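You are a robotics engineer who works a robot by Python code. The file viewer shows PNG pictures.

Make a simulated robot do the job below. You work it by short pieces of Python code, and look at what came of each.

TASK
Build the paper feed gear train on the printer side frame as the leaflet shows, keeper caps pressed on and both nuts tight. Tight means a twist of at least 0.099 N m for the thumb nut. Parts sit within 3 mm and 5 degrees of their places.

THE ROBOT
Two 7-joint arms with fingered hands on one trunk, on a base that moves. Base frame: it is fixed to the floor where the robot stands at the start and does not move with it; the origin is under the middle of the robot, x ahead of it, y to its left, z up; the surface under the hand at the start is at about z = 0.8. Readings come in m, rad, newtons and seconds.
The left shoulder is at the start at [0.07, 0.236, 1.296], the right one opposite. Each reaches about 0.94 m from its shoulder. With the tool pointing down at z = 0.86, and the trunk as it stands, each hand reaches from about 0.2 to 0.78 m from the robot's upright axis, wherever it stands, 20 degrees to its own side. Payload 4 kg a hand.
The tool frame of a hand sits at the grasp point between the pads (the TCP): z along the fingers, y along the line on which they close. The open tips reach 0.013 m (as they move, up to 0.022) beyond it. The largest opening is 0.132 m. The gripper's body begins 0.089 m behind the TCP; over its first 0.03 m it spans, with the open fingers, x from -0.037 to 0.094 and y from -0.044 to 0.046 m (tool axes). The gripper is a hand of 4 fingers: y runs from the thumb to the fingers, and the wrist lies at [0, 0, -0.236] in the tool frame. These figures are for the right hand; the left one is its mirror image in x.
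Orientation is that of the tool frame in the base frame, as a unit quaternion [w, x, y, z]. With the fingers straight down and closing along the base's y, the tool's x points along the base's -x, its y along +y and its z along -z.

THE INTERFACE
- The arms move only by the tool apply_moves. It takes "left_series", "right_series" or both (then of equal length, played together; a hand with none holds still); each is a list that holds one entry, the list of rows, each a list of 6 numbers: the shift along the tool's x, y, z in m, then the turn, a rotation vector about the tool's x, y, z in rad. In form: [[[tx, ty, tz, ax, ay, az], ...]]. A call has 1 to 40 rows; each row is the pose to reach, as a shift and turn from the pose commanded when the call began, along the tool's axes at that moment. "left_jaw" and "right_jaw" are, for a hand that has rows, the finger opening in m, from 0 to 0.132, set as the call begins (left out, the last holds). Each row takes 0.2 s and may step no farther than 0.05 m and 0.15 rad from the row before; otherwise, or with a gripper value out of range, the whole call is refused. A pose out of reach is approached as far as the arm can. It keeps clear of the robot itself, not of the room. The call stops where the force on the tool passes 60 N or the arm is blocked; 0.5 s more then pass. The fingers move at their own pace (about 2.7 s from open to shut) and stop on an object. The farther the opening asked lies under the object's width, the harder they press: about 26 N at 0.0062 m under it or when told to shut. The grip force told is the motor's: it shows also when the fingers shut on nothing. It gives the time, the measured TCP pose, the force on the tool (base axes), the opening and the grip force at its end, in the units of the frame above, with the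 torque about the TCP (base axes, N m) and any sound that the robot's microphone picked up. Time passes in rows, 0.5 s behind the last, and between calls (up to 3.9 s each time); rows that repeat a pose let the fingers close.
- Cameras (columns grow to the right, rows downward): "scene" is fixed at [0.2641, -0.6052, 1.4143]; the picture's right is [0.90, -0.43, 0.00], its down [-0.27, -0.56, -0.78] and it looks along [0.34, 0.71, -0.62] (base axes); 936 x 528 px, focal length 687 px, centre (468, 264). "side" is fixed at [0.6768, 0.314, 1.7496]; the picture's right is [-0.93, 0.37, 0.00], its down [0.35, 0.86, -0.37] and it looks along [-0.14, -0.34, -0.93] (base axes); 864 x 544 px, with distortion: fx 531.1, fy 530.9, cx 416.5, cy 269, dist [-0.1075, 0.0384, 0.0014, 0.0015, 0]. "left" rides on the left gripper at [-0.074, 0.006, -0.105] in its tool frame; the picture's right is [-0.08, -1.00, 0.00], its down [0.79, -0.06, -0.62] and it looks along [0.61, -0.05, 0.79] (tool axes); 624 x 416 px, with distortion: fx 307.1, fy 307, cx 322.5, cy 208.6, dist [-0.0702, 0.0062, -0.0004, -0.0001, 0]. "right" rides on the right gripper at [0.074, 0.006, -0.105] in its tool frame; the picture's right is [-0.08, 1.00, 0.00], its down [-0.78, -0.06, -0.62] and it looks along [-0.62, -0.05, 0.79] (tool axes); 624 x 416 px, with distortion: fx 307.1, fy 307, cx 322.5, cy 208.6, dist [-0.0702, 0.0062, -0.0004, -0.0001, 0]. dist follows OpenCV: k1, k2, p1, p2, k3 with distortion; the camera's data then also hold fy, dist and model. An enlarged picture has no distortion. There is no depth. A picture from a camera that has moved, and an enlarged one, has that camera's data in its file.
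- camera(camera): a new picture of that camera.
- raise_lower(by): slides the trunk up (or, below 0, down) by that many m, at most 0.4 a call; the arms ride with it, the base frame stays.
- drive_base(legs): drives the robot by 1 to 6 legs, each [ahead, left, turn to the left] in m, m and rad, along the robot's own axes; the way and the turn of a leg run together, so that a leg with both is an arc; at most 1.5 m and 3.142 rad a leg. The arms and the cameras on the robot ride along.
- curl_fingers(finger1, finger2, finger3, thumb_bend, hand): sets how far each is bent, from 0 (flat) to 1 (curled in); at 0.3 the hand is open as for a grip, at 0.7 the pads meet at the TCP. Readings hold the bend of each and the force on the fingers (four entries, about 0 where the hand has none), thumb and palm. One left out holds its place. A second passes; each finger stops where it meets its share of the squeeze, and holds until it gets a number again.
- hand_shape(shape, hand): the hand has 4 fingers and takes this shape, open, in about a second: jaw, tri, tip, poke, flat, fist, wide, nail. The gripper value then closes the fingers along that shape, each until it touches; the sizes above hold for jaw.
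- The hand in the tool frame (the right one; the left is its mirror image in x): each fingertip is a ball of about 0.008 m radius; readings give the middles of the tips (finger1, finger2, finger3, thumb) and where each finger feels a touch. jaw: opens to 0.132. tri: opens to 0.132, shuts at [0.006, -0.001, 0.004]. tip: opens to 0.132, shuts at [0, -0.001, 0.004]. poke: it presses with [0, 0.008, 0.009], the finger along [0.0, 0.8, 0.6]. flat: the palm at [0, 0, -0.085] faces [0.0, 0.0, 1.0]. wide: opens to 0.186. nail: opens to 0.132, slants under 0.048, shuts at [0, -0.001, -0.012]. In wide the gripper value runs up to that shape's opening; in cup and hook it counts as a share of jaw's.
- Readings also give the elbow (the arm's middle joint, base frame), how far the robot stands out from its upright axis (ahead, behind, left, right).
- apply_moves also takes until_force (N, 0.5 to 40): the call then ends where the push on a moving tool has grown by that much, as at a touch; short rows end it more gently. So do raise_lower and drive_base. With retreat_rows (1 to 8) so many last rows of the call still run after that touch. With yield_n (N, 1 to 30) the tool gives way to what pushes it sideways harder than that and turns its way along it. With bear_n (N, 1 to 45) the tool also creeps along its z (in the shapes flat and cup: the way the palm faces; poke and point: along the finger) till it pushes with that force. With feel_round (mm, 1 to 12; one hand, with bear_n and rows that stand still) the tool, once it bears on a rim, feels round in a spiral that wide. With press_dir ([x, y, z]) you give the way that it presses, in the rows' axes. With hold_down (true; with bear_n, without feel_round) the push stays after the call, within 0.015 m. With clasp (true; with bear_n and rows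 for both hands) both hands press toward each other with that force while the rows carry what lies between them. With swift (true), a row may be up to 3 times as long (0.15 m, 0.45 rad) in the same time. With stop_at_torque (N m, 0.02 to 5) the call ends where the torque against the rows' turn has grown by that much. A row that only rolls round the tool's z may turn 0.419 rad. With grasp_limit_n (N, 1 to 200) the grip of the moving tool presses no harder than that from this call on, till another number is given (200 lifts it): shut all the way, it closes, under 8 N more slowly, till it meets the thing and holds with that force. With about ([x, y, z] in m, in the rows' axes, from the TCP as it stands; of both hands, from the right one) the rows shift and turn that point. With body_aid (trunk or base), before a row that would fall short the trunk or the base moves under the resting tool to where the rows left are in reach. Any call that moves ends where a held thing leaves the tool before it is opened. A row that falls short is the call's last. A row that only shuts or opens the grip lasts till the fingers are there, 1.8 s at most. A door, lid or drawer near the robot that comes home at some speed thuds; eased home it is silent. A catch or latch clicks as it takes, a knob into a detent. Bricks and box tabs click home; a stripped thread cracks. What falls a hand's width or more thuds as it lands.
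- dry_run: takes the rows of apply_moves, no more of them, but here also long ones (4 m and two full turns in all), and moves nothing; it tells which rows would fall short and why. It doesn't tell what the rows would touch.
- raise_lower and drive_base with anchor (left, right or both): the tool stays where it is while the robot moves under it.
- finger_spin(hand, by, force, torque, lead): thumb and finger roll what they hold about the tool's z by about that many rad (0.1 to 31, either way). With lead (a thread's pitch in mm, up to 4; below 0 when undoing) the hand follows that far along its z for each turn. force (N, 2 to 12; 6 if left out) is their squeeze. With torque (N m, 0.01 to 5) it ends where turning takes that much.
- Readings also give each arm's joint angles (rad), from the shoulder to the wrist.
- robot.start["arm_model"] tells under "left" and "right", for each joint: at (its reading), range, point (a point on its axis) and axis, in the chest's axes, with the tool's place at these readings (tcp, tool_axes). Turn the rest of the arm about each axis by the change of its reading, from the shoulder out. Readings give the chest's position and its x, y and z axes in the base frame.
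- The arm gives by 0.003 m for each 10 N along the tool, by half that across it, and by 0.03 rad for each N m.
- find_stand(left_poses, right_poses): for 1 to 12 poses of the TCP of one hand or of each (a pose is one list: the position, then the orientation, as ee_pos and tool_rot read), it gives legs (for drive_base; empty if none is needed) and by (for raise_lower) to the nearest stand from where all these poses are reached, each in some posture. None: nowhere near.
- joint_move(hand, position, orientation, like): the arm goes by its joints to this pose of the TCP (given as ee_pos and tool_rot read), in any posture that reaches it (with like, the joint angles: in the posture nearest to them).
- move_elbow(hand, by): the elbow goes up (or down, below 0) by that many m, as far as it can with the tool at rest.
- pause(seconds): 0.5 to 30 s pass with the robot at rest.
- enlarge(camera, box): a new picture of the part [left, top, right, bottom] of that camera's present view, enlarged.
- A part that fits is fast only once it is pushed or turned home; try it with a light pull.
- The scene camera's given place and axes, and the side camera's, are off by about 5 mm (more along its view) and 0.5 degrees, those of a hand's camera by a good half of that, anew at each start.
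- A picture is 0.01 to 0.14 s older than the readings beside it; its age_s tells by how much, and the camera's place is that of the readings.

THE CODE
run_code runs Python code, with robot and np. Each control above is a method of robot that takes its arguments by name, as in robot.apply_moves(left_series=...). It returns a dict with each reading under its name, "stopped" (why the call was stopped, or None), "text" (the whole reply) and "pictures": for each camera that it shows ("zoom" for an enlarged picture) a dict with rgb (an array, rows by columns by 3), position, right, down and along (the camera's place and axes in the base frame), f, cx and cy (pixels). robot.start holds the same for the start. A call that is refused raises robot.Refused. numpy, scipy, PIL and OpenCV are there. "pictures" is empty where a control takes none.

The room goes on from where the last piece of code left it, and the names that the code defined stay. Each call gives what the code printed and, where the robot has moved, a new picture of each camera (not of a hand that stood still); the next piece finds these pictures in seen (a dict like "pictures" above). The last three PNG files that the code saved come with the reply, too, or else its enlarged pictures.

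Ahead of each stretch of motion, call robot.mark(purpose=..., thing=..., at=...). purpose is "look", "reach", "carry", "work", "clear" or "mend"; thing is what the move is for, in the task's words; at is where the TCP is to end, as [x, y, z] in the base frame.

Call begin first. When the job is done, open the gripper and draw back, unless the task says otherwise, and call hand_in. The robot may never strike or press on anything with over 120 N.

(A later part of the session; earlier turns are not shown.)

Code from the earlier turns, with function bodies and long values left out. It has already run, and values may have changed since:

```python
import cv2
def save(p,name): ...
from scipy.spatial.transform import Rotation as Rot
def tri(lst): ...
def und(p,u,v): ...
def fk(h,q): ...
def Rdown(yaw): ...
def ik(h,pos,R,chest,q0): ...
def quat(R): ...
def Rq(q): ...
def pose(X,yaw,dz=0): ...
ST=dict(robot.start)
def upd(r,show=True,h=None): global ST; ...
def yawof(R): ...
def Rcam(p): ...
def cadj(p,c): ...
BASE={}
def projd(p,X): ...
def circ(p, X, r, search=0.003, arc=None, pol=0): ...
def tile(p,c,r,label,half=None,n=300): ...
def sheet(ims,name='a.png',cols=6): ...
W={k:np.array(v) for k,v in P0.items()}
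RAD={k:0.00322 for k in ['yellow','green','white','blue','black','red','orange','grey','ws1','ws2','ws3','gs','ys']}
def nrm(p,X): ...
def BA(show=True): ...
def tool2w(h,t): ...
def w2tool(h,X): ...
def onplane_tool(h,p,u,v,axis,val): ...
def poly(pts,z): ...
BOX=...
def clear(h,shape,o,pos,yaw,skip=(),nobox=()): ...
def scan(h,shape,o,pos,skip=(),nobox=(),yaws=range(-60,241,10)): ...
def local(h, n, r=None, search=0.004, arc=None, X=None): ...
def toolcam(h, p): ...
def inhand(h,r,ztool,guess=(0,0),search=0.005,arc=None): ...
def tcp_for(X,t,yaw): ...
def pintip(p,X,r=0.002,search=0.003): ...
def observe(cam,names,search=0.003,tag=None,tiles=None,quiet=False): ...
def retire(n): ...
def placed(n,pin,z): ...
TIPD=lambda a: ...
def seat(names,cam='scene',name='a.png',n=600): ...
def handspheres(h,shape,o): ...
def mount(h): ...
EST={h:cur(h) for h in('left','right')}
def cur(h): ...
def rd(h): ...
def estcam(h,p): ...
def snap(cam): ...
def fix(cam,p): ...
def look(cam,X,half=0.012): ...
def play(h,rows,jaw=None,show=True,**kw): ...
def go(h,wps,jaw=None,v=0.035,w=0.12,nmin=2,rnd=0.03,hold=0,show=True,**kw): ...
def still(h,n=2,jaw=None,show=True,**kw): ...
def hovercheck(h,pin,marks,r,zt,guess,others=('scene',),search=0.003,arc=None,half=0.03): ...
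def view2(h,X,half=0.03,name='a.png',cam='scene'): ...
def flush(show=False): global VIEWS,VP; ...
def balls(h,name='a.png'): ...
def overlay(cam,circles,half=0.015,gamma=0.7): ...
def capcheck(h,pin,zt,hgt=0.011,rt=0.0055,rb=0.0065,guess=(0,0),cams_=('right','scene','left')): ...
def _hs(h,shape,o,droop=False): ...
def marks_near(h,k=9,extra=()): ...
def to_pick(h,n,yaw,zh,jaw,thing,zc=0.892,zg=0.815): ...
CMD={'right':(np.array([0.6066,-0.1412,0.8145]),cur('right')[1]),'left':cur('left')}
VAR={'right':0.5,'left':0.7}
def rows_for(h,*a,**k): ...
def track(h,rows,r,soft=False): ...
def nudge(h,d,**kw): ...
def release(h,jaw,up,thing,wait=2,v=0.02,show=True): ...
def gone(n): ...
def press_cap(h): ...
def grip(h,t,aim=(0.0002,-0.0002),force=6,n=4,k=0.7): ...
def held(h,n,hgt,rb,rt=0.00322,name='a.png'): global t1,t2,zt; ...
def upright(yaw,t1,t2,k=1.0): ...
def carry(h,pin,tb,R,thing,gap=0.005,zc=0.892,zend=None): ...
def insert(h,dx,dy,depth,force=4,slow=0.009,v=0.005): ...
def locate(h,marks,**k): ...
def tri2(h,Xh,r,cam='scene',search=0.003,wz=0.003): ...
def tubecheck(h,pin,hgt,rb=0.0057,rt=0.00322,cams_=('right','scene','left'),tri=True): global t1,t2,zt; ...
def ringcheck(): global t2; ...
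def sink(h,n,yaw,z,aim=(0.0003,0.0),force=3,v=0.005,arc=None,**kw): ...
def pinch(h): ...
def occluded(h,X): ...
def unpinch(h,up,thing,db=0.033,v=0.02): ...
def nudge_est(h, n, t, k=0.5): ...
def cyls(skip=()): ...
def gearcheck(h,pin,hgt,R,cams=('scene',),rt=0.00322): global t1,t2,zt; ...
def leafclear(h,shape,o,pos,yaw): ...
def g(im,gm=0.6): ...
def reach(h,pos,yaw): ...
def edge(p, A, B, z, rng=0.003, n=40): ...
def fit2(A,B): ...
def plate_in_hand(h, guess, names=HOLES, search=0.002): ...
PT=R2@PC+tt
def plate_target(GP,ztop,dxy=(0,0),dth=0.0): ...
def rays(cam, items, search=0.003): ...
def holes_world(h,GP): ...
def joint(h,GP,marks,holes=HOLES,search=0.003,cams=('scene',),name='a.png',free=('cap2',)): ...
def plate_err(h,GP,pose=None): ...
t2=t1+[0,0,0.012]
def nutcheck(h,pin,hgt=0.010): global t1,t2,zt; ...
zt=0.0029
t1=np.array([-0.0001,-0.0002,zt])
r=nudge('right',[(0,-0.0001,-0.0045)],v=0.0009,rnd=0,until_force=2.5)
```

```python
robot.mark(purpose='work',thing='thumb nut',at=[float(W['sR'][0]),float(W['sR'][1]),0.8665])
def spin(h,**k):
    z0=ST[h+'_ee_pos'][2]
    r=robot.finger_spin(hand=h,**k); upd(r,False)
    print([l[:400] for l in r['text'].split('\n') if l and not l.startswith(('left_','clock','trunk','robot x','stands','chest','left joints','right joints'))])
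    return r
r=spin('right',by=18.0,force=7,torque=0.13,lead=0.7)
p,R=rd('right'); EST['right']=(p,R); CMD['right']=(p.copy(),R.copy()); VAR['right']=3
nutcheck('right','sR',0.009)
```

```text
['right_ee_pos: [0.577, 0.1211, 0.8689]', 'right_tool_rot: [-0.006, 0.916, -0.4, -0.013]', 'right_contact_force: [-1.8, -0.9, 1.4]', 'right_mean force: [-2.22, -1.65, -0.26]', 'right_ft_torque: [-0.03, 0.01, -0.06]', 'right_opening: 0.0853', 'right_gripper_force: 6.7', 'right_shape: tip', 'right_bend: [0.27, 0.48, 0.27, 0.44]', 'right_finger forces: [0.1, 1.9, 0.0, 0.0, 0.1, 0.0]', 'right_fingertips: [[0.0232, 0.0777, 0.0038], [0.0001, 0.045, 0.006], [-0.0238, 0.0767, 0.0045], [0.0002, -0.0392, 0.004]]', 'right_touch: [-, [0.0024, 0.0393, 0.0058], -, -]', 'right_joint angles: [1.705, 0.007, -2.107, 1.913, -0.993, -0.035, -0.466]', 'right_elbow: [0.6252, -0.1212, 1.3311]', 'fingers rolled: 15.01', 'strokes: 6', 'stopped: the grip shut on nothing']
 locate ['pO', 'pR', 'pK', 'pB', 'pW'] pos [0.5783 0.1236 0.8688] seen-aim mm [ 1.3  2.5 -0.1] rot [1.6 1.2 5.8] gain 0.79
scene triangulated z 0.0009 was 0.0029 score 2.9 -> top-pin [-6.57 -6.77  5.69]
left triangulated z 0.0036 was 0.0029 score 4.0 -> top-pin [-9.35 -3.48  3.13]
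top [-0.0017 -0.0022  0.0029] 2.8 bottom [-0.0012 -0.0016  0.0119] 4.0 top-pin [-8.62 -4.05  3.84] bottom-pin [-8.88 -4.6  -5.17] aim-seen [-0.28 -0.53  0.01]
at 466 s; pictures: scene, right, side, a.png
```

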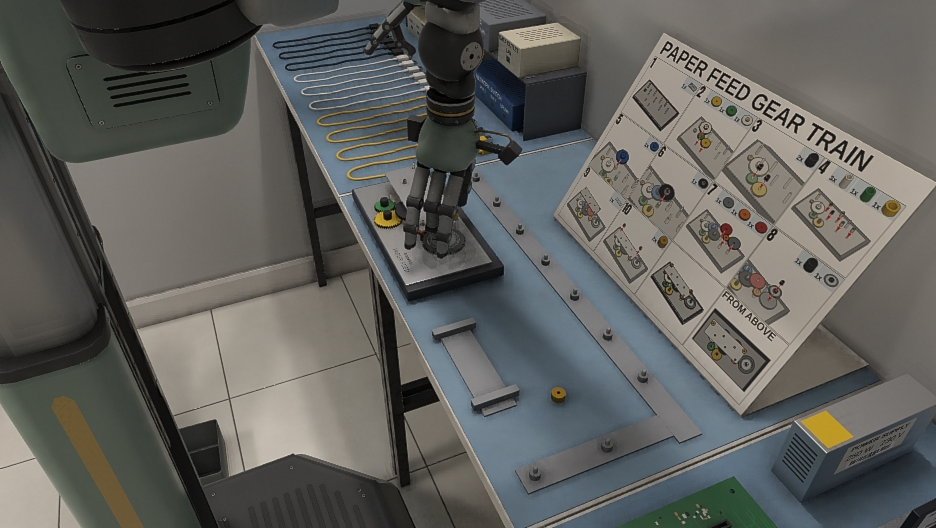

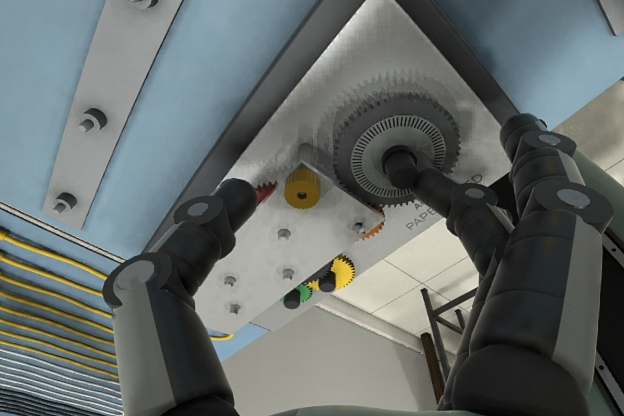

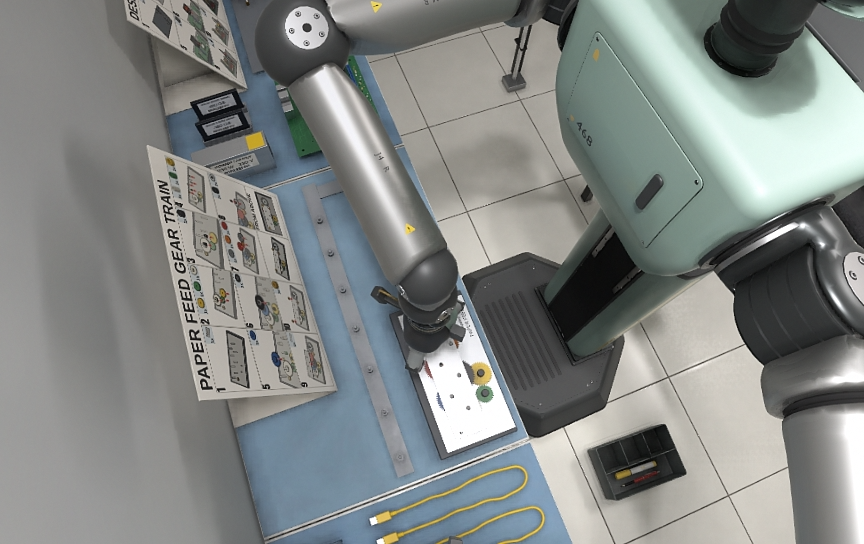

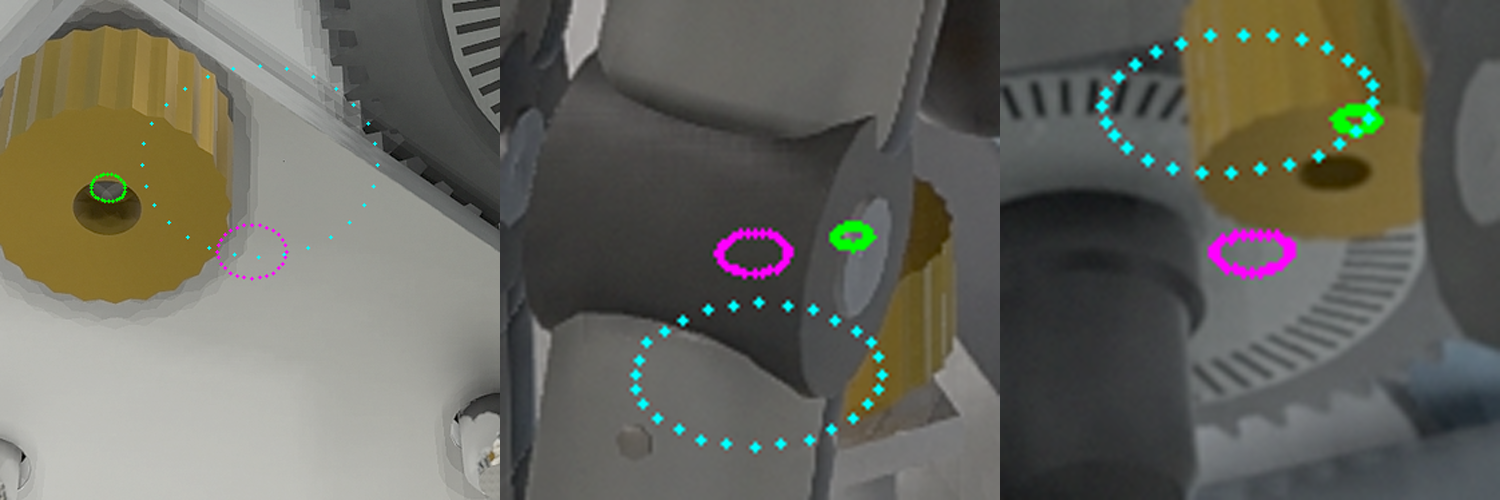

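```python
print(r['text'])
snap('scene'); snap('right'); snap('left')
for k in ('pW','pB','pK','pR','sL','mot','cap1','cap3','qW','qR','qB','qG','nutB'):
    p=look('scene',W[k],0.012); c,s=circ(p,W[k],RAD[k],0.003); print(k,np.round((c-W[k])*1000,2),round(s,1))
a=look('right',(W['sR']+W['pE'])/2,0.04); b=look('scene',(W['sR']+W['pE'])/2,0.05); c=look('left',(W['sR']+W['pE'])/2,0.04)
save(cv2.resize(g(a['rgb'],0.8),None,fx=1.6,fy=1.6),'a.png'); save(g(b['rgb'],0.8),'b.png'); save(cv2.resize(g(c['rgb'],0.8),None,fx=1.6,fy=1.6),'c.png')
```

```text
clock: 455.1
left_ee_pos: [0.6908, 0.4401, 0.9585]
left_tool_rot: [0.001, -0.486, 0.874, -0.002]
left_contact_force: [-0.7, 0.8, -0.8]
left_mean force: [-0.03, -0.13, 0.02]
left_ft_torque: [-0.01, -0.02, -0.01]
left_opening: 0.0554
left_gripper_force: 0.1
left_shape: nail
left_bend: [0.01, 0.55, 0.01, 0.42]
left_finger forces: [0.0, 0.0, 0.1, 0.0, 0.0, 0.1]
left_fingertips: [[-0.0239, 0.1032, -0.0116], [-0.0001, 0.0363, -0.006], [0.0231, 0.1016, -0.012], [-0.0002, -0.0363, -0.0064]]
left_joint angles: [1.894, 1.051, -2.086, 1.908, -1.292, 0.072, -1.295]
left_elbow: [0.4732, 0.6102, 1.3452]
right_ee_pos: [0.577, 0.1211, 0.8689]
right_tool_rot: [-0.006, 0.916, -0.4, -0.013]
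right_contact_force: [-1.8, -0.9, 1.4]
right_mean force: [-2.22, -1.65, -0.26]
right_ft_torque: [-0.03, 0.01, -0.06]
right_opening: 0.0853
right_gripper_force: 6.7
right_shape: tip
right_bend: [0.27, 0.48, 0.27, 0.44]
right_finger forces: [0.1, 1.9, 0.0, 0.0, 0.1, 0.0]
right_fingertips: [[0.0232, 0.0777, 0.0038], [0.0001, 0.045, 0.006], [-0.0238, 0.0767, 0.0045], [0.0002, -0.0392, 0.004]]
right_touch: [-, [0.0024, 0.0393, 0.0058], -, -]
right_joint angles: [1.705, 0.007, -2.107, 1.913, -0.993, -0.035, -0.466]
right_elbow: [0.6252, -0.1212, 1.3311]
trunk travel left (down, up): [-0.78, 0.16]
robot x, y, heading: [0.2104, 0.089, -0.006]
stands out: [0.555, 0.288, 0.606, 0.303]
chest position: [0.2134, 0.0901, 1.3018]
chest axes: [[1.0, -0.0033, -0.0032], [0.0033, 1.0, -0.0015], [0.0032, 0.0015, 1.0]]
fingers rolled: 15.01
strokes: 6
stopped: the grip shut on nothing
pW [-1.33 -0.7   0.  ] 9.5
pB [ 3.18 -1.83  0.  ] 5.0
pK [-0.12  3.24  0.  ] 4.3
pR [1.3 1.  0. ] 3.6
sL [-2.1  -2.73  0.  ] 7.8
mot [ 3.09 -0.75  0.  ] 3.7
cap1 [-1.4  -0.17  0.  ] 5.3
cap3 [-1.4 -0.3  0. ] 6.6
qW [-2.7  -2.93  0.  ] 4.4
qR [-0.96 -0.53  0.  ] 4.7
qB [-0.27 -0.37  0.  ] 5.3
qG [-0.3  -0.34  0.  ] 5.1
nutB [0. 0. 0.] 10.1
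at 474 s; pictures: a.png, b.png, c.png
```

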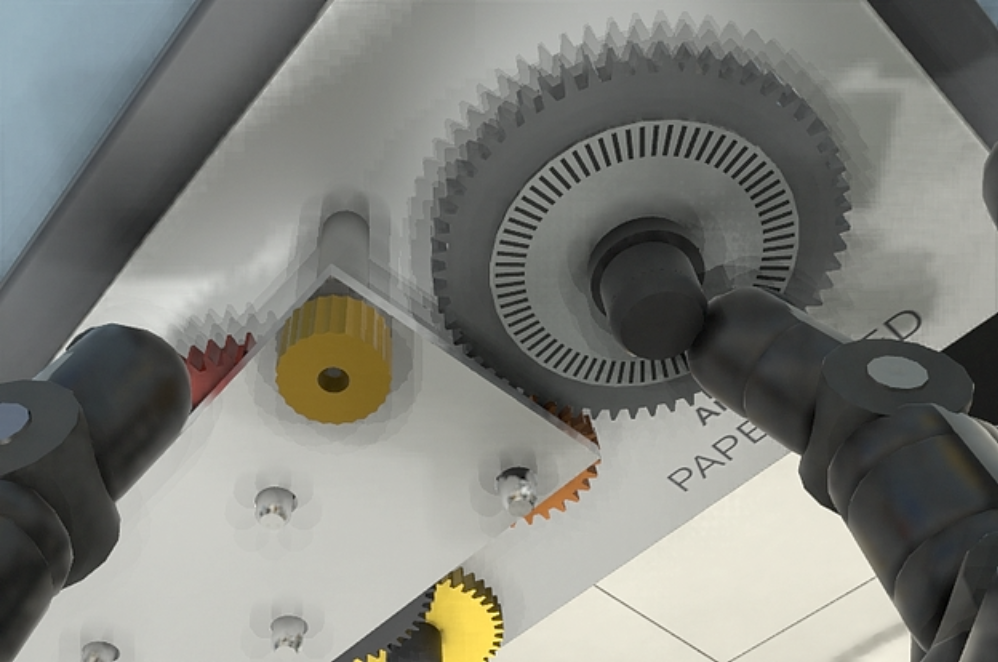

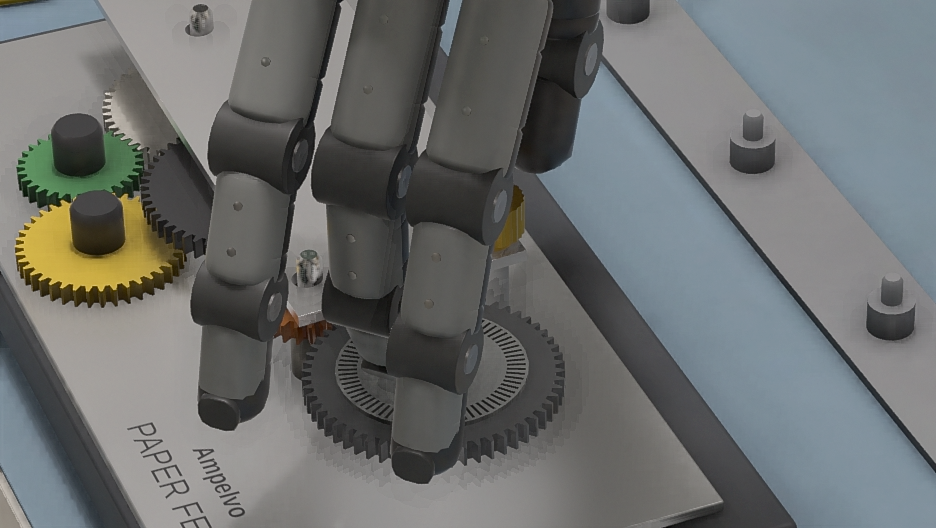

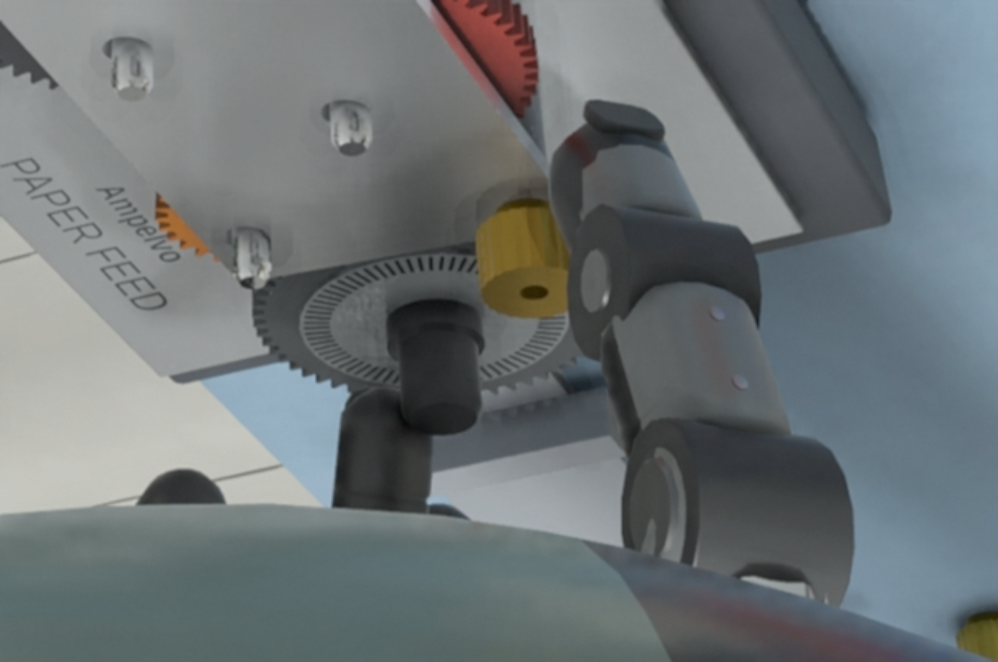

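```python
p,R=rd('right'); CMD['right']=(p+[0.0003,0.001,0],R.copy()); EST['right']=CMD['right']
robot.mark(purpose='mend',thing='thumb nut',at=[float(W['sR'][0]),float(W['sR'][1]),0.884])
r=play('right',[[0.0]*6]*2+rows_for('right',[(CMD['right'][0]+[0,0,0.017],None)],v=0.008),jaw=0.078)
print(r['right_fingertips'])
if max(r['right_finger forces'])<0.5 and not r['stopped']:
    r=go('right',[([W['sR'][0]-0.0013,W['sR'][1]-0.0007,0.884],165)],jaw=0.026,v=0.01,w=0.12,hold=1)
    print(r['right_fingertips'])
    snap('scene'); snap('left')
    for k in ('pW','pB','pK','pR','pO','sL','cap1','cap3','cap2','qB','qG','nutB'):
        p=look('scene',W[k],0.012); c,s=circ(p,W[k],RAD[k],0.003); print(k,np.round((c-W[k])*1000,2),round(s,1))
    snap('right'); a=look('right',W['sR'],0.03); b=look('scene',[*PT,0.845],0.09)
    save(cv2.resize(g(a['rgb'],0.8),None,fx=1.6,fy=1.6),'a.png'); save(g(b['rgb'],0.8),'b.png')
```

```text
right est [0.5773 0.1221 0.8859] rd [0.5757 0.1221 0.8852] yaw 132.8 F [-0.1, 0.0, 0.3] T [0.01, 0.01, 0.0] open 0.0818 ff [0.0, 0.0, 0.0, 0.0, 0.0, 0.0] t 481.1
[[0.0233, 0.1023, -0.0124], [-0.0001, 0.0459, 0.0067], [-0.0227, 0.1014, -0.0121], [0.0005, -0.0538, 0.0035]]
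right est [0.586  0.1298 0.884 ] rd [0.5861 0.1295 0.8841] yaw 165.1 F [0.7, 0.5, -0.1] T [-0.01, 0.03, -0.02] open 0.0266 ff [0.1, 0.1, 0.0, 0.1, 0.0, 0.1] t 483.0
[[0.0238, 0.0991, -0.0088], [-0.0002, 0.0175, 0.0035], [-0.023, 0.1006, -0.0095], [0.0, -0.0229, 0.0029]]
pW [-1.33 -0.7   0.  ] 9.6
pB [-1.53 -0.73  0.  ] 5.9
pK [-1.57 -0.63  0.  ] 10.0
pR [-1.9 -0.8  0. ] 8.6
pO [-1.87 -0.53  0.  ] 7.8
sL [-2.1  -2.73  0.  ] 8.0
cap1 [-1.37 -0.17  0.  ] 5.3
cap3 [-1.4 -0.3  0. ] 6.6
cap2 [-1.97  3.06  0.  ] 3.0
qB [-0.27 -0.37  0.  ] 5.3
qG [-0.27 -0.33  0.  ] 5.2
nutB [0. 0. 0.] 10.1
at 483 s; pictures: scene, right, side, a.png, b.png
```

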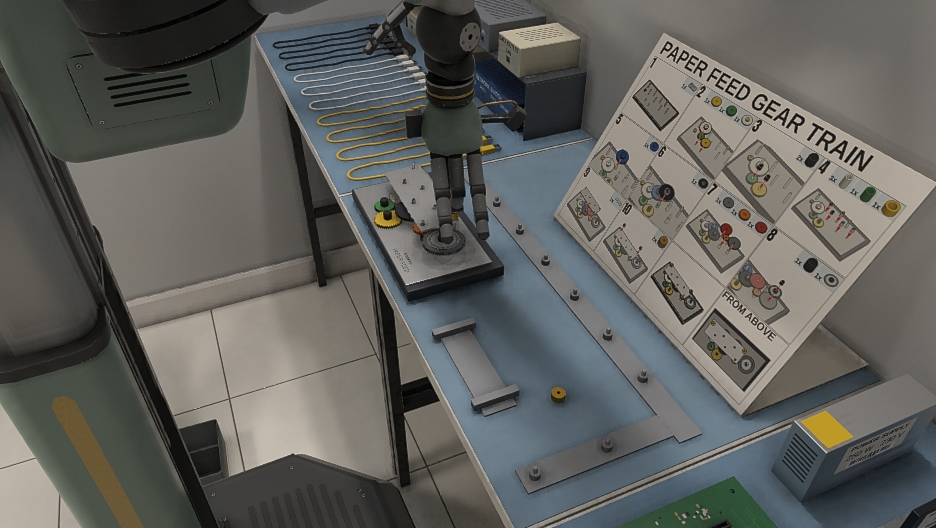

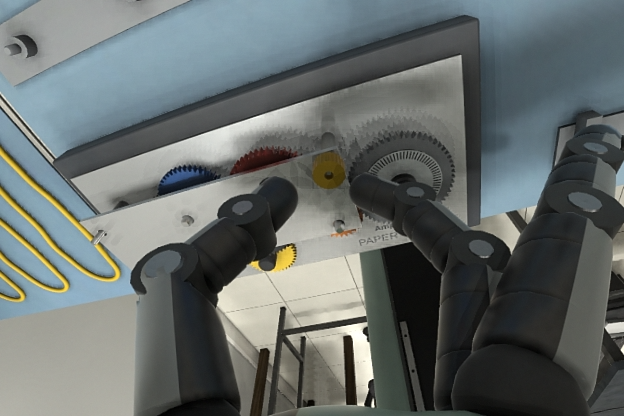

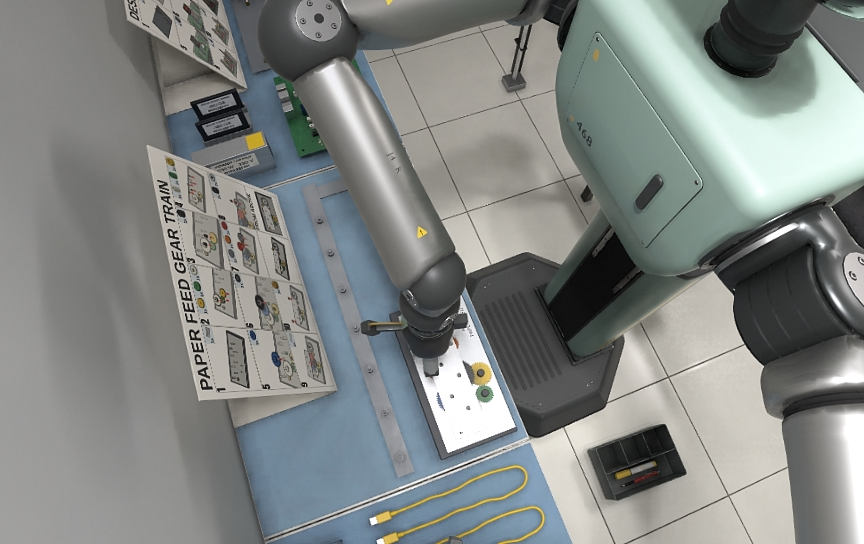

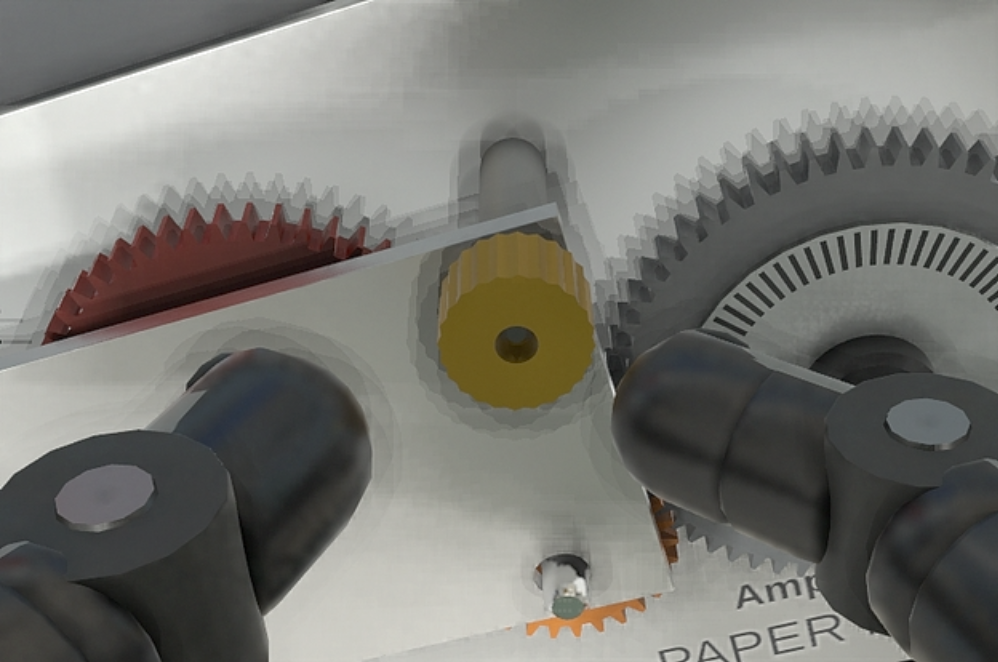

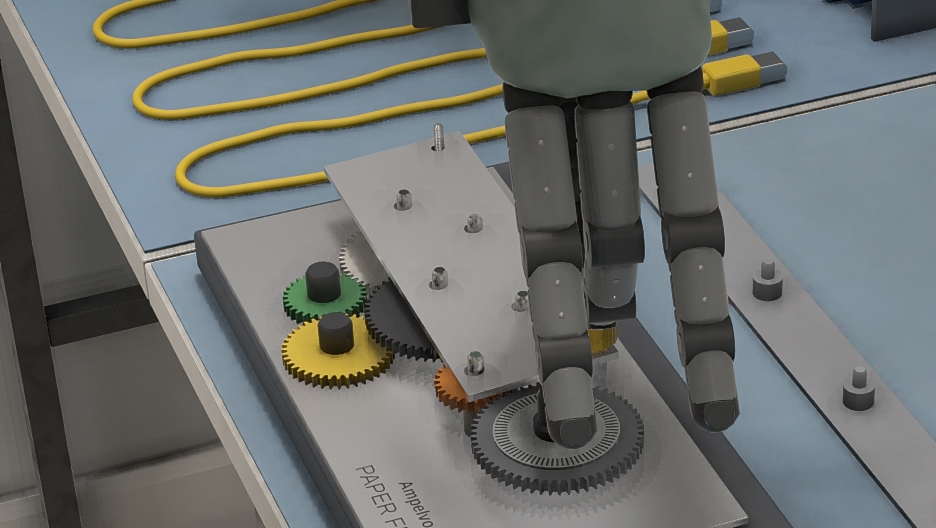

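```python
FR=['pW','pB','pK','pR','pO','pE','pY','pG','sL','sR','mot','cap1','cap2','cap3','yellow','green','white','blue','black','red','orange','grey','enc','ws1','ws2','ws3','gs','ys']
def refit_frame(names=('pW','pB','pK','pR','pO')):
    global PT
    snap('scene'); A=[];B=[]
    for k in names:
        p=look('scene',W[k],0.012); c,s=circ(p,W[k],RAD[k],0.003)
        if s>5.5: A.append(W[k][:2].copy()); B.append(c[:2])
    t_,R_,tt_,res=fit2(np.array(A),np.array(B)); print('frame turn deg %.2f'%np.degrees(t_),'shift at sR',np.round((R_@W['sR'][:2]+tt_-W['sR'][:2])*1000,2),'res',np.round(np.abs(res).max()*1000,2),len(A))
    return t_,R_,tt_
t_,R_,tt_=refit_frame()
def apply_frame(R_,tt_):
    global PT
    for k in FR: W[k]=np.r_[R_@W[k][:2]+tt_,W[k][2]]
    for k in ('base','fplate','cover'): BOX[k]=(BOX[k][0]@R_.T+tt_,BOX[k][1])
    PT=R_@PT+tt_
apply_frame(R_,tt_)
VAR['right']=3; VAR['left']=3
locate('left',['pW','pB','pK','pR','pO','sL','mot','qR','qB'])
locate('right',['pO','pB','sL','pR','pK','pW','qR'])
N=np.r_[W['sR'][:2],0.8641]; zt=w2tool('right',N)[2]
t1,s1,im1=inhand('right',0.0022,zt,w2tool('right',N)[:2],0.003)
X,s=tri2('right',tool2w('right',t1),0.0022,'left',0.003); print('nut top',X,(X-W['sR'])*1000,s,'in tool',w2tool('right',X))
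p=look('left',N,0.015); c,s=circ(p,N,0.0022,0.003); print('left ray at z=.8641',(c-N)*1000,s)
print('right ray at z=.8641',(tool2w('right',t1)-N)*1000)
save(np.hstack([overlay('right',[(N,0.0022),(N,0.0079)]),overlay('left',[(N,0.0022),(N,0.0079),(N-[0,0,0.012],0.005)])]),'a.png')
```

```text
frame turn deg -0.30 shift at sR [-1.96 -0.8 ] res 0.09 5
 locate ['pW', 'pB', 'pK', 'pR', 'pO', 'sL', 'mot'] pos [0.6899 0.4399 0.9595] seen-aim mm [-0.2  0.1 -0.4] rot [-2.5 -1.3  3.9] gain 0.79
 locate ['pO', 'pB', 'sL'] pos [0.585  0.1305 0.8846] seen-aim mm [-1.   0.7  0.6] rot [3.6 1.  2.2] gain 0.79
nut top [0.5854 0.1297 0.8637] [0.0959 0.0564 1.5482] 3.0413753986358643 in tool [0.0006 0.0007 0.0208]
left ray at z=.8641 [1.17 0.43 0.  ] 3.254848003387451
right ray at z=.8641 [ 0.0754  0.011  -0.    ]
at 483 s; pictures: a.png
```

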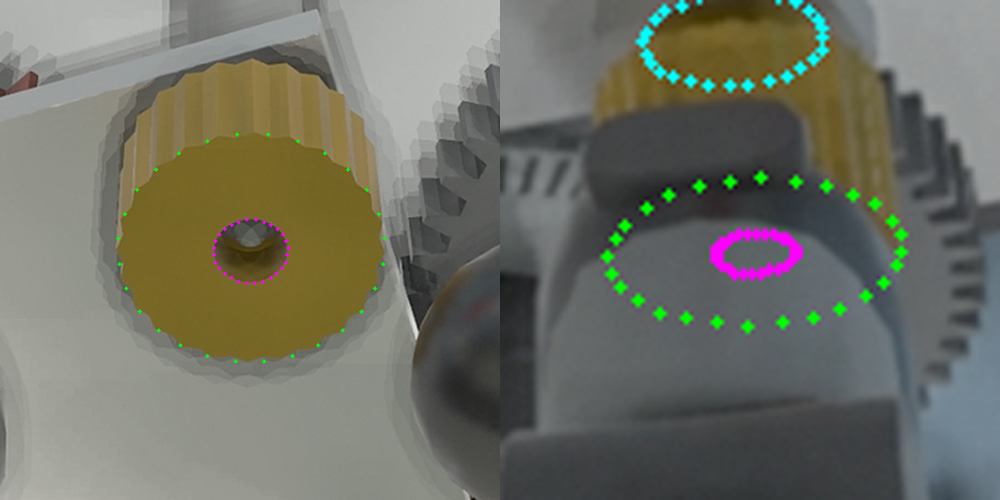

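```python
DROOP=True
scan('right','tip',0.0185,[*W['sR'][:2],0.866],skip=('sR',),nobox=('cover',),yaws=range(55,146,5))
robot.mark(purpose='reach',thing='thumb nut',at=[float(W['sR'][0]),float(W['sR'][1]),0.866])
tg=tcp_for(W['sR'],[0,-0.0003,0],136)
r=go('right',[([tg[0],tg[1],0.8815],136),([tg[0],tg[1],0.8660],136)],jaw=0.0185,v=0.004,w=0.12,rnd=0.003,until_force=2.5)
print(r['right_fingertips'],r['right_touch'])
locate('right',['pO','pB','sL','pR','pK','pW'])
zt=w2tool('right',N)[2]; t1,s1,im1=inhand('right',0.0022,zt,(0,0),0.003); print('nut in tool',t1,s1,w2tool('right',N))
snap('left'); snap('scene'); save(np.hstack([g(look('right',N,0.022)['rgb'],0.8),g(look('left',N,0.022)['rgb'],0.8)]),'a.png')
```

```text
right tip 55:6 60:6 65:6 70:6 75:6 80:7 85:7 90:7 95:6 100:6 105:6 110:6 115:6 120:6 125:5 130:4cap2 135:3cap2 140:3cap2 145:4cap2
right est [0.5851 0.1295 0.866 ] rd [0.586  0.1295 0.865 ] yaw 136.3 F [-0.8, 0.4, 0.0] T [-0.02, 0.01, -0.03] open 0.0171 ff [0.0, 0.0, 0.0, 0.0, 0.1, 0.1] t 485.3
Traceback (most recent call last):
  File "code156", line 6, in <module>
    print(r['right_fingertips'],r['right_touch'])
                                ~^^^^^^^^^^^^^^^
KeyError: 'right_touch'
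at 485 s; pictures: scene, right, side
```

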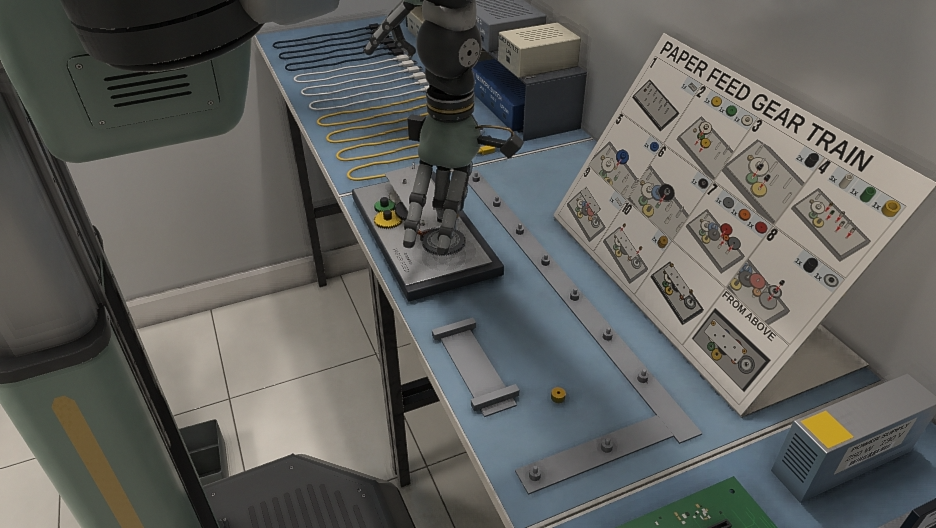

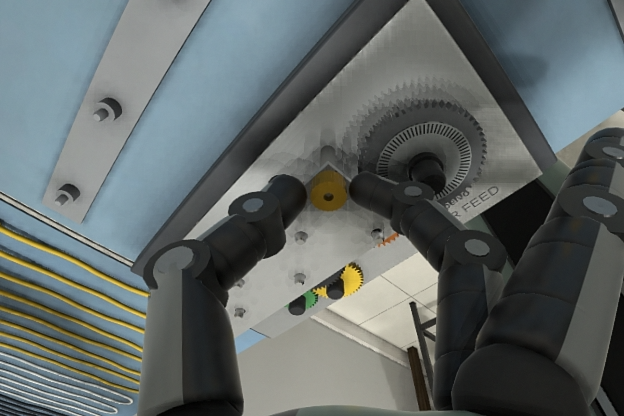

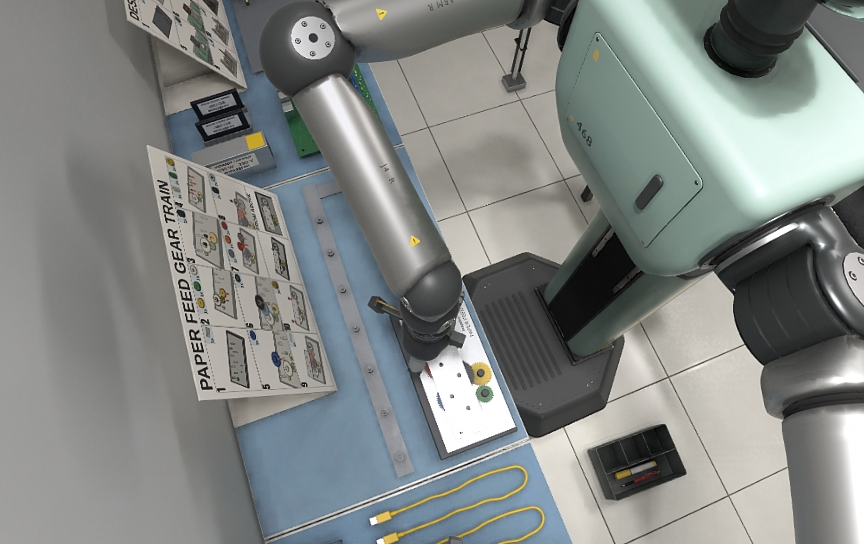

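```python
print(ST['right_fingertips'])
locate('right',['pO','pB','sL','pR','pK','pW'])
zt=w2tool('right',N)[2]; t1,s1,im1=inhand('right',0.0022,zt,(0,0),0.003); print('nut in tool',t1,s1,w2tool('right',N))
snap('left'); snap('scene'); save(np.hstack([g(look('right',N,0.022)['rgb'],0.8),g(look('left',N,0.022)['rgb'],0.8)]),'a.png')
```

```text
[[0.0235, 0.1028, -0.012], [0.0003, 0.0168, 0.005], [-0.0232, 0.1021, -0.0121], [0.0001, -0.0192, 0.0039]]
 locate ['pO', 'pR', 'pK', 'pW'] pos [0.5845 0.1308 0.8662] seen-aim mm [-0.6  1.4  0.2] rot [ 3.  -3.6  2.3] gain 0.45
nut in tool [0.0012 0.0003 0.0021] 6.795653820037842 [0.0014 0.0003 0.0021]
at 485 s; pictures: a.png
```

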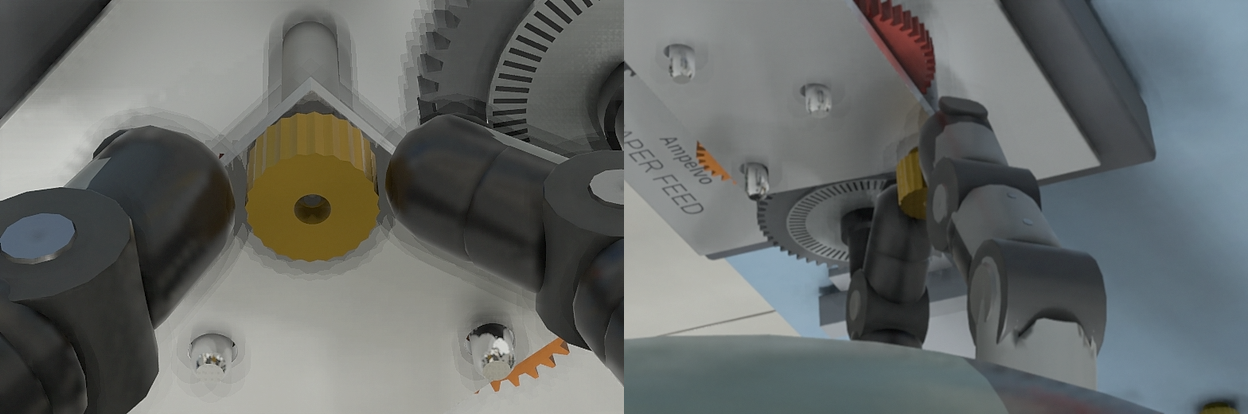

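```python
robot.mark(purpose='work',thing='thumb nut',at=[float(W['sR'][0]),float(W['sR'][1]),0.866])
r=play('right',[[0.0009,0.0004,0.0,0,0,0]]*4,jaw=0.0,grasp_limit_n=14); print(r['right_fingertips'],r.get('right_touch'),r['right_gripper_force'],r.get('right_mean force'))
locate('right',['pO','pB','sL','pR','pK','pW'])
zt=w2tool('right',N)[2]; t1,s1,im1=inhand('right',0.0022,zt,(0,0),0.003); print('nut in tool',t1,s1,w2tool('right',N))
snap('left'); snap('scene'); save(np.hstack([g(look('right',N,0.022)['rgb'],0.8),g(look('left',N,0.022)['rgb'],0.8)]),'a.png')
```

```text
right est [0.5852 0.1292 0.8661] rd [0.5857 0.1284 0.8643] yaw 136.2 F [4.2, 0.5, 0.1] T [-0.08, -0.03, 0.04] open 0.0094 ff [0.1, 12.2, 0.0, 0.0, 14.1, 0.0] t 487.2
[[0.023, 0.0849, 0.0004], [0.0002, 0.0124, 0.0052], [-0.0233, 0.0864, -0.0003], [0.0, -0.0144, 0.0046]] [None, [-0.0025, 0.0103, 0.0111], None, [-0.0012, -0.0091, 0.0061]] 13.9 [2.56, 0.21, 0.1]
 locate ['pO', 'pR', 'pK'] pos [0.5857 0.1299 0.8654] seen-aim mm [ 0.5  0.7 -0.7] rot [-2.6  1.   6.7] gain 0.33
nut in tool [-0.0002  0.0002  0.0013] 7.049112319946289 [-0.0002  0.0004  0.0013]
at 487 s; pictures: scene, right, side, a.png
```

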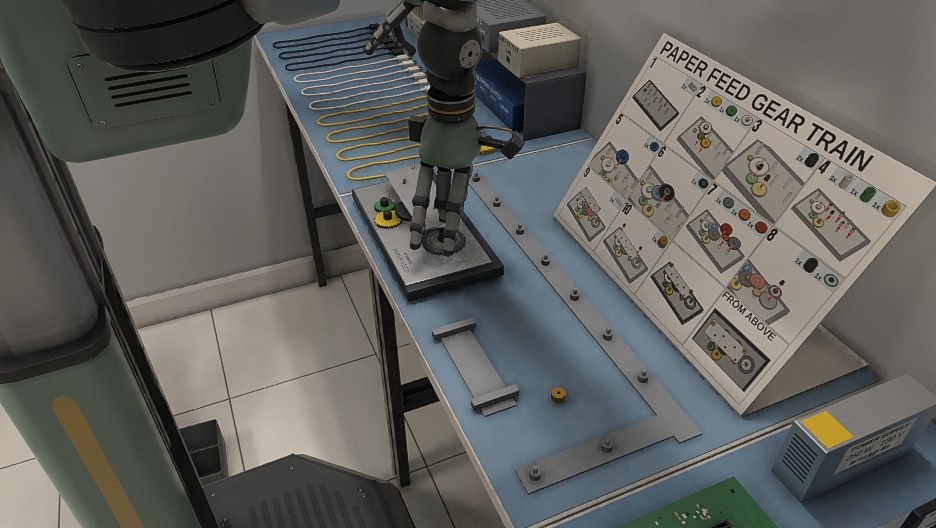

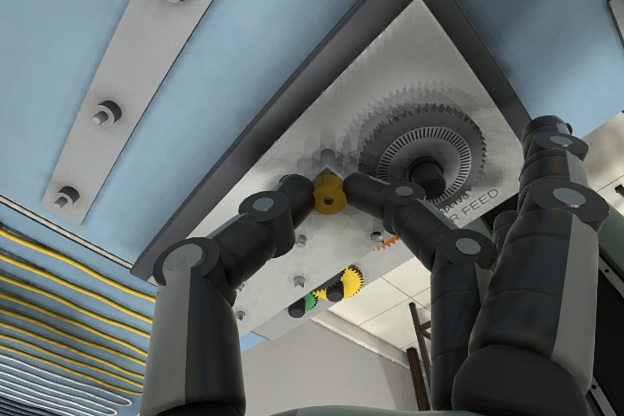

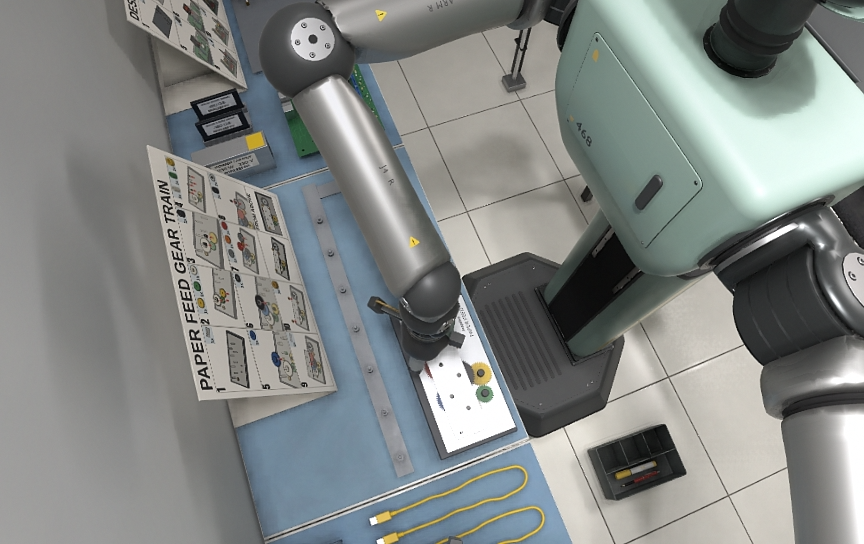

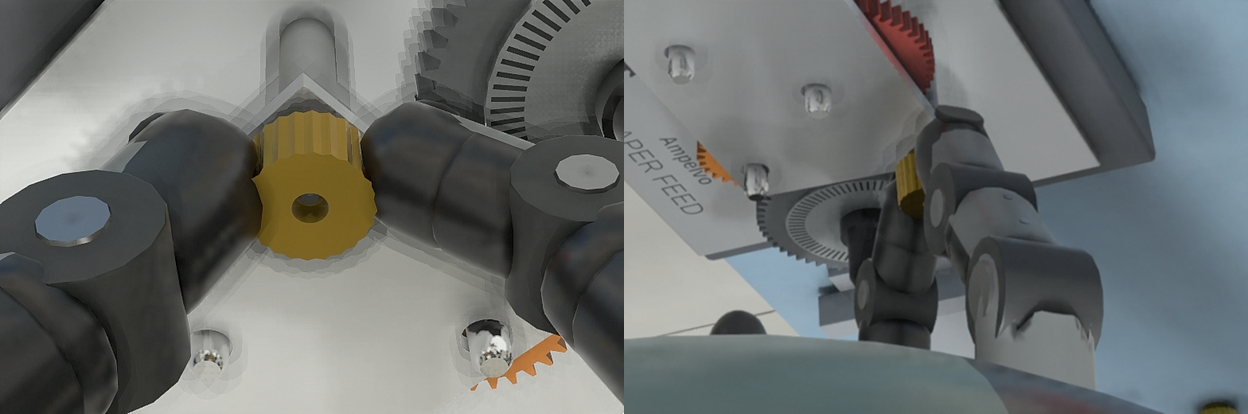

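```python
r=play('right',[[0.0]*6,[0,0,-0.0015,0,0,0],[0,0,-0.0015,0,0,0]],jaw=0.016)
r=still('right',3,jaw=0.0,grasp_limit_n=14); print(r['right_fingertips'],r.get('right_touch'),r['right_gripper_force'],r.get('right_mean force'))
locate('right',['pO','pB','sL','pR','pK','pW'])
zt=w2tool('right',N)[2]; t1,s1,im1=inhand('right',0.0022,zt,(0,0),0.003); print('nut in tool',t1,s1,w2tool('right',N))
snap('left'); snap('scene'); save(np.hstack([g(look('right',N,0.022)['rgb'],0.8),g(look('left',N,0.022)['rgb'],0.8)]),'a.png')
```

```text
right est [0.5854 0.1294 0.8674] rd [0.5845 0.1279 0.8664] yaw 136.3 F [-0.7, -0.1, 0.2] T [-0.01, -0.01, -0.02] open 0.0161 ff [0.0, 0.0, 0.0, 0.0, 0.2, 0.0] t 489.1
right est [0.5854 0.1294 0.8674] rd [0.5845 0.1278 0.8664] yaw 136.3 F [-1.7, -0.3, 0.3] T [-0.02, -0.01, -0.04] open 0.0098 ff [0.0, 13.3, 0.1, 0.0, 12.6, 0.0] t 490.8
[[0.0232, 0.0883, 0.0003], [0.0003, 0.0112, 0.0049], [-0.0226, 0.0831, 0.0013], [-0.0005, -0.0146, 0.0028]] [None, [0.0004, 0.0062, 0.0042], None, [-0.0001, -0.0079, 0.0031]] 14.1 [-0.31, 0.12, 0.32]
 locate ['pO', 'pR', 'pK', 'pW'] pos [0.5849 0.1288 0.8668] seen-aim mm [-0.5 -0.6 -0.6] rot [ 0.9 -0.3  1.4] gain 0.29
nut in tool [-0.0004 -0.001   0.0027] 7.35024356842041 [-0.0003 -0.0009  0.0027]
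at 491 s; pictures: scene, side, a.png
```

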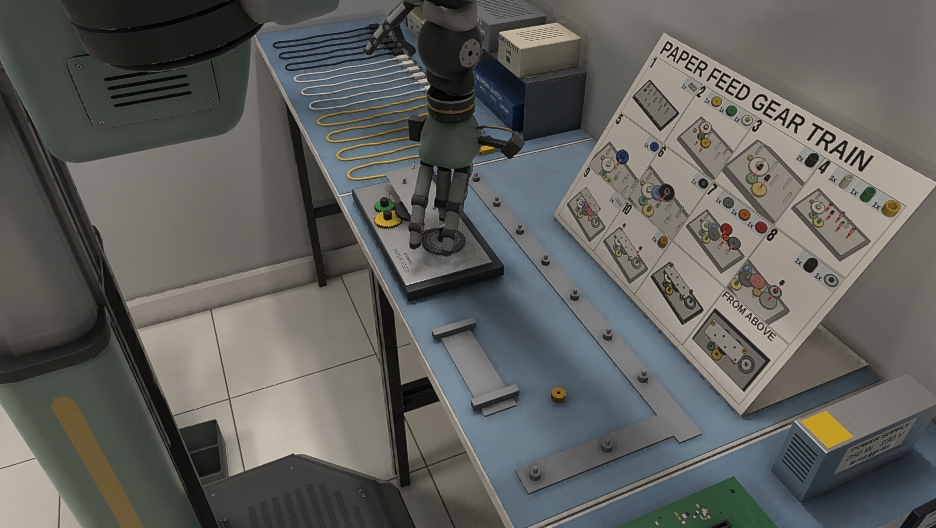

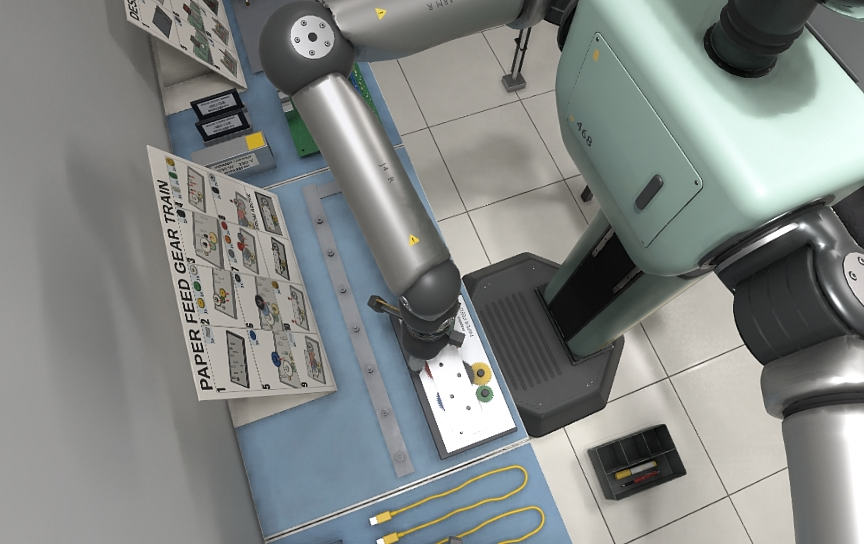

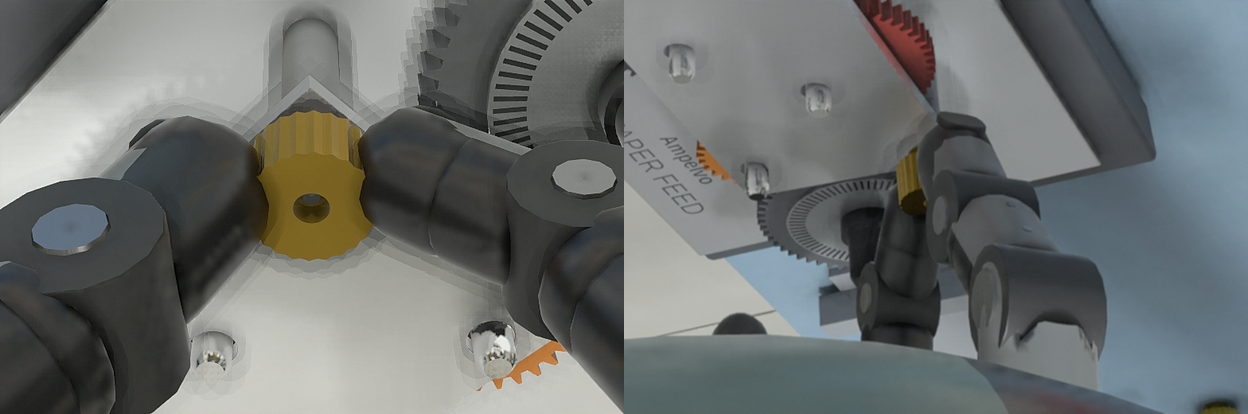

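```python
def turn(h,ang,step=0.08,c=(0,0),dz=0.0,**kw):
    n=int(np.ceil(abs(ang)/step)); rows=[]; c=np.array([c[0],c[1],0.0])
    for a in np.linspace(0,ang,n+1)[1:]:
        d=c-Rot.from_rotvec([0,0,a]).apply(c); rows.append([float(d[0]),float(d[1]),float(dz*a/ang),0,0,float(a)])
    r=play(h,rows,**kw); print('  tips',r[h+'_fingertips'][1],r[h+'_fingertips'][3],'touch',r.get(h+'_touch')); return r
def nutview(h,pin,name='a.png'):
    Nn=np.r_[W[pin][:2],0.8641]; locate(h,[m for m in ['pO','pB','sL','pR','pK','pW','cap1','cap3','qR','qW'] if m!=pin and 8<projd(fix(h,BASE[h]),W[m])[0][0]<616 and 8<projd(fix(h,BASE[h]),W[m])[0][1]<372])
    zt=w2tool(h,Nn)[2]; t1,s1,im1=inhand(h,0.0022,zt,(0,0),0.003); print('nut in tool',t1,round(s1,1),'expected',w2tool(h,Nn))
    snap('left'); snap('scene'); a=g(look(h,Nn,0.022)['rgb'],0.8); H=a.shape[0]
    ims=[a]+[cv2.resize(g(look(c,Nn,0.022)['rgb'],0.8),(w_,H)) for c,w_ in (('left',624),('scene',734))]
    save(np.hstack(ims),name); return t1
r=turn('right',1.22,0.08,c=(-0.0003,-0.0008),stop_at_torque=0.13)
snap('right'); t1=nutview('right','sR')
```

```text
right est [0.5847 0.1301 0.8672] rd [0.5853 0.1298 0.8656] yaw 66.4 F [-1.7, -0.2, -1.2] T [0.0, 0.05, -0.01] open 0.0098 ff [0.0, 14.0, 0.1, 0.1, 12.1, 0.1] t 494.3
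  tips [0.0005, 0.0123, 0.0049] [-0.0005, -0.0146, 0.0028] touch [None, [0.0002, 0.0073, 0.0051], None, [-0.0001, -0.0073, 0.0031]]
 locate ['pO', 'sL'] pos [0.585  0.1283 0.8681] seen-aim mm [ 0.3 -1.8  0.9] rot [  2.5   1.  -18.6] gain 0.25
nut in tool [-0.0006 -0.0003  0.004 ] 9.1 expected [-0.0014  0.0003  0.004 ]
at 494 s; pictures: scene, right, side, a.png
```

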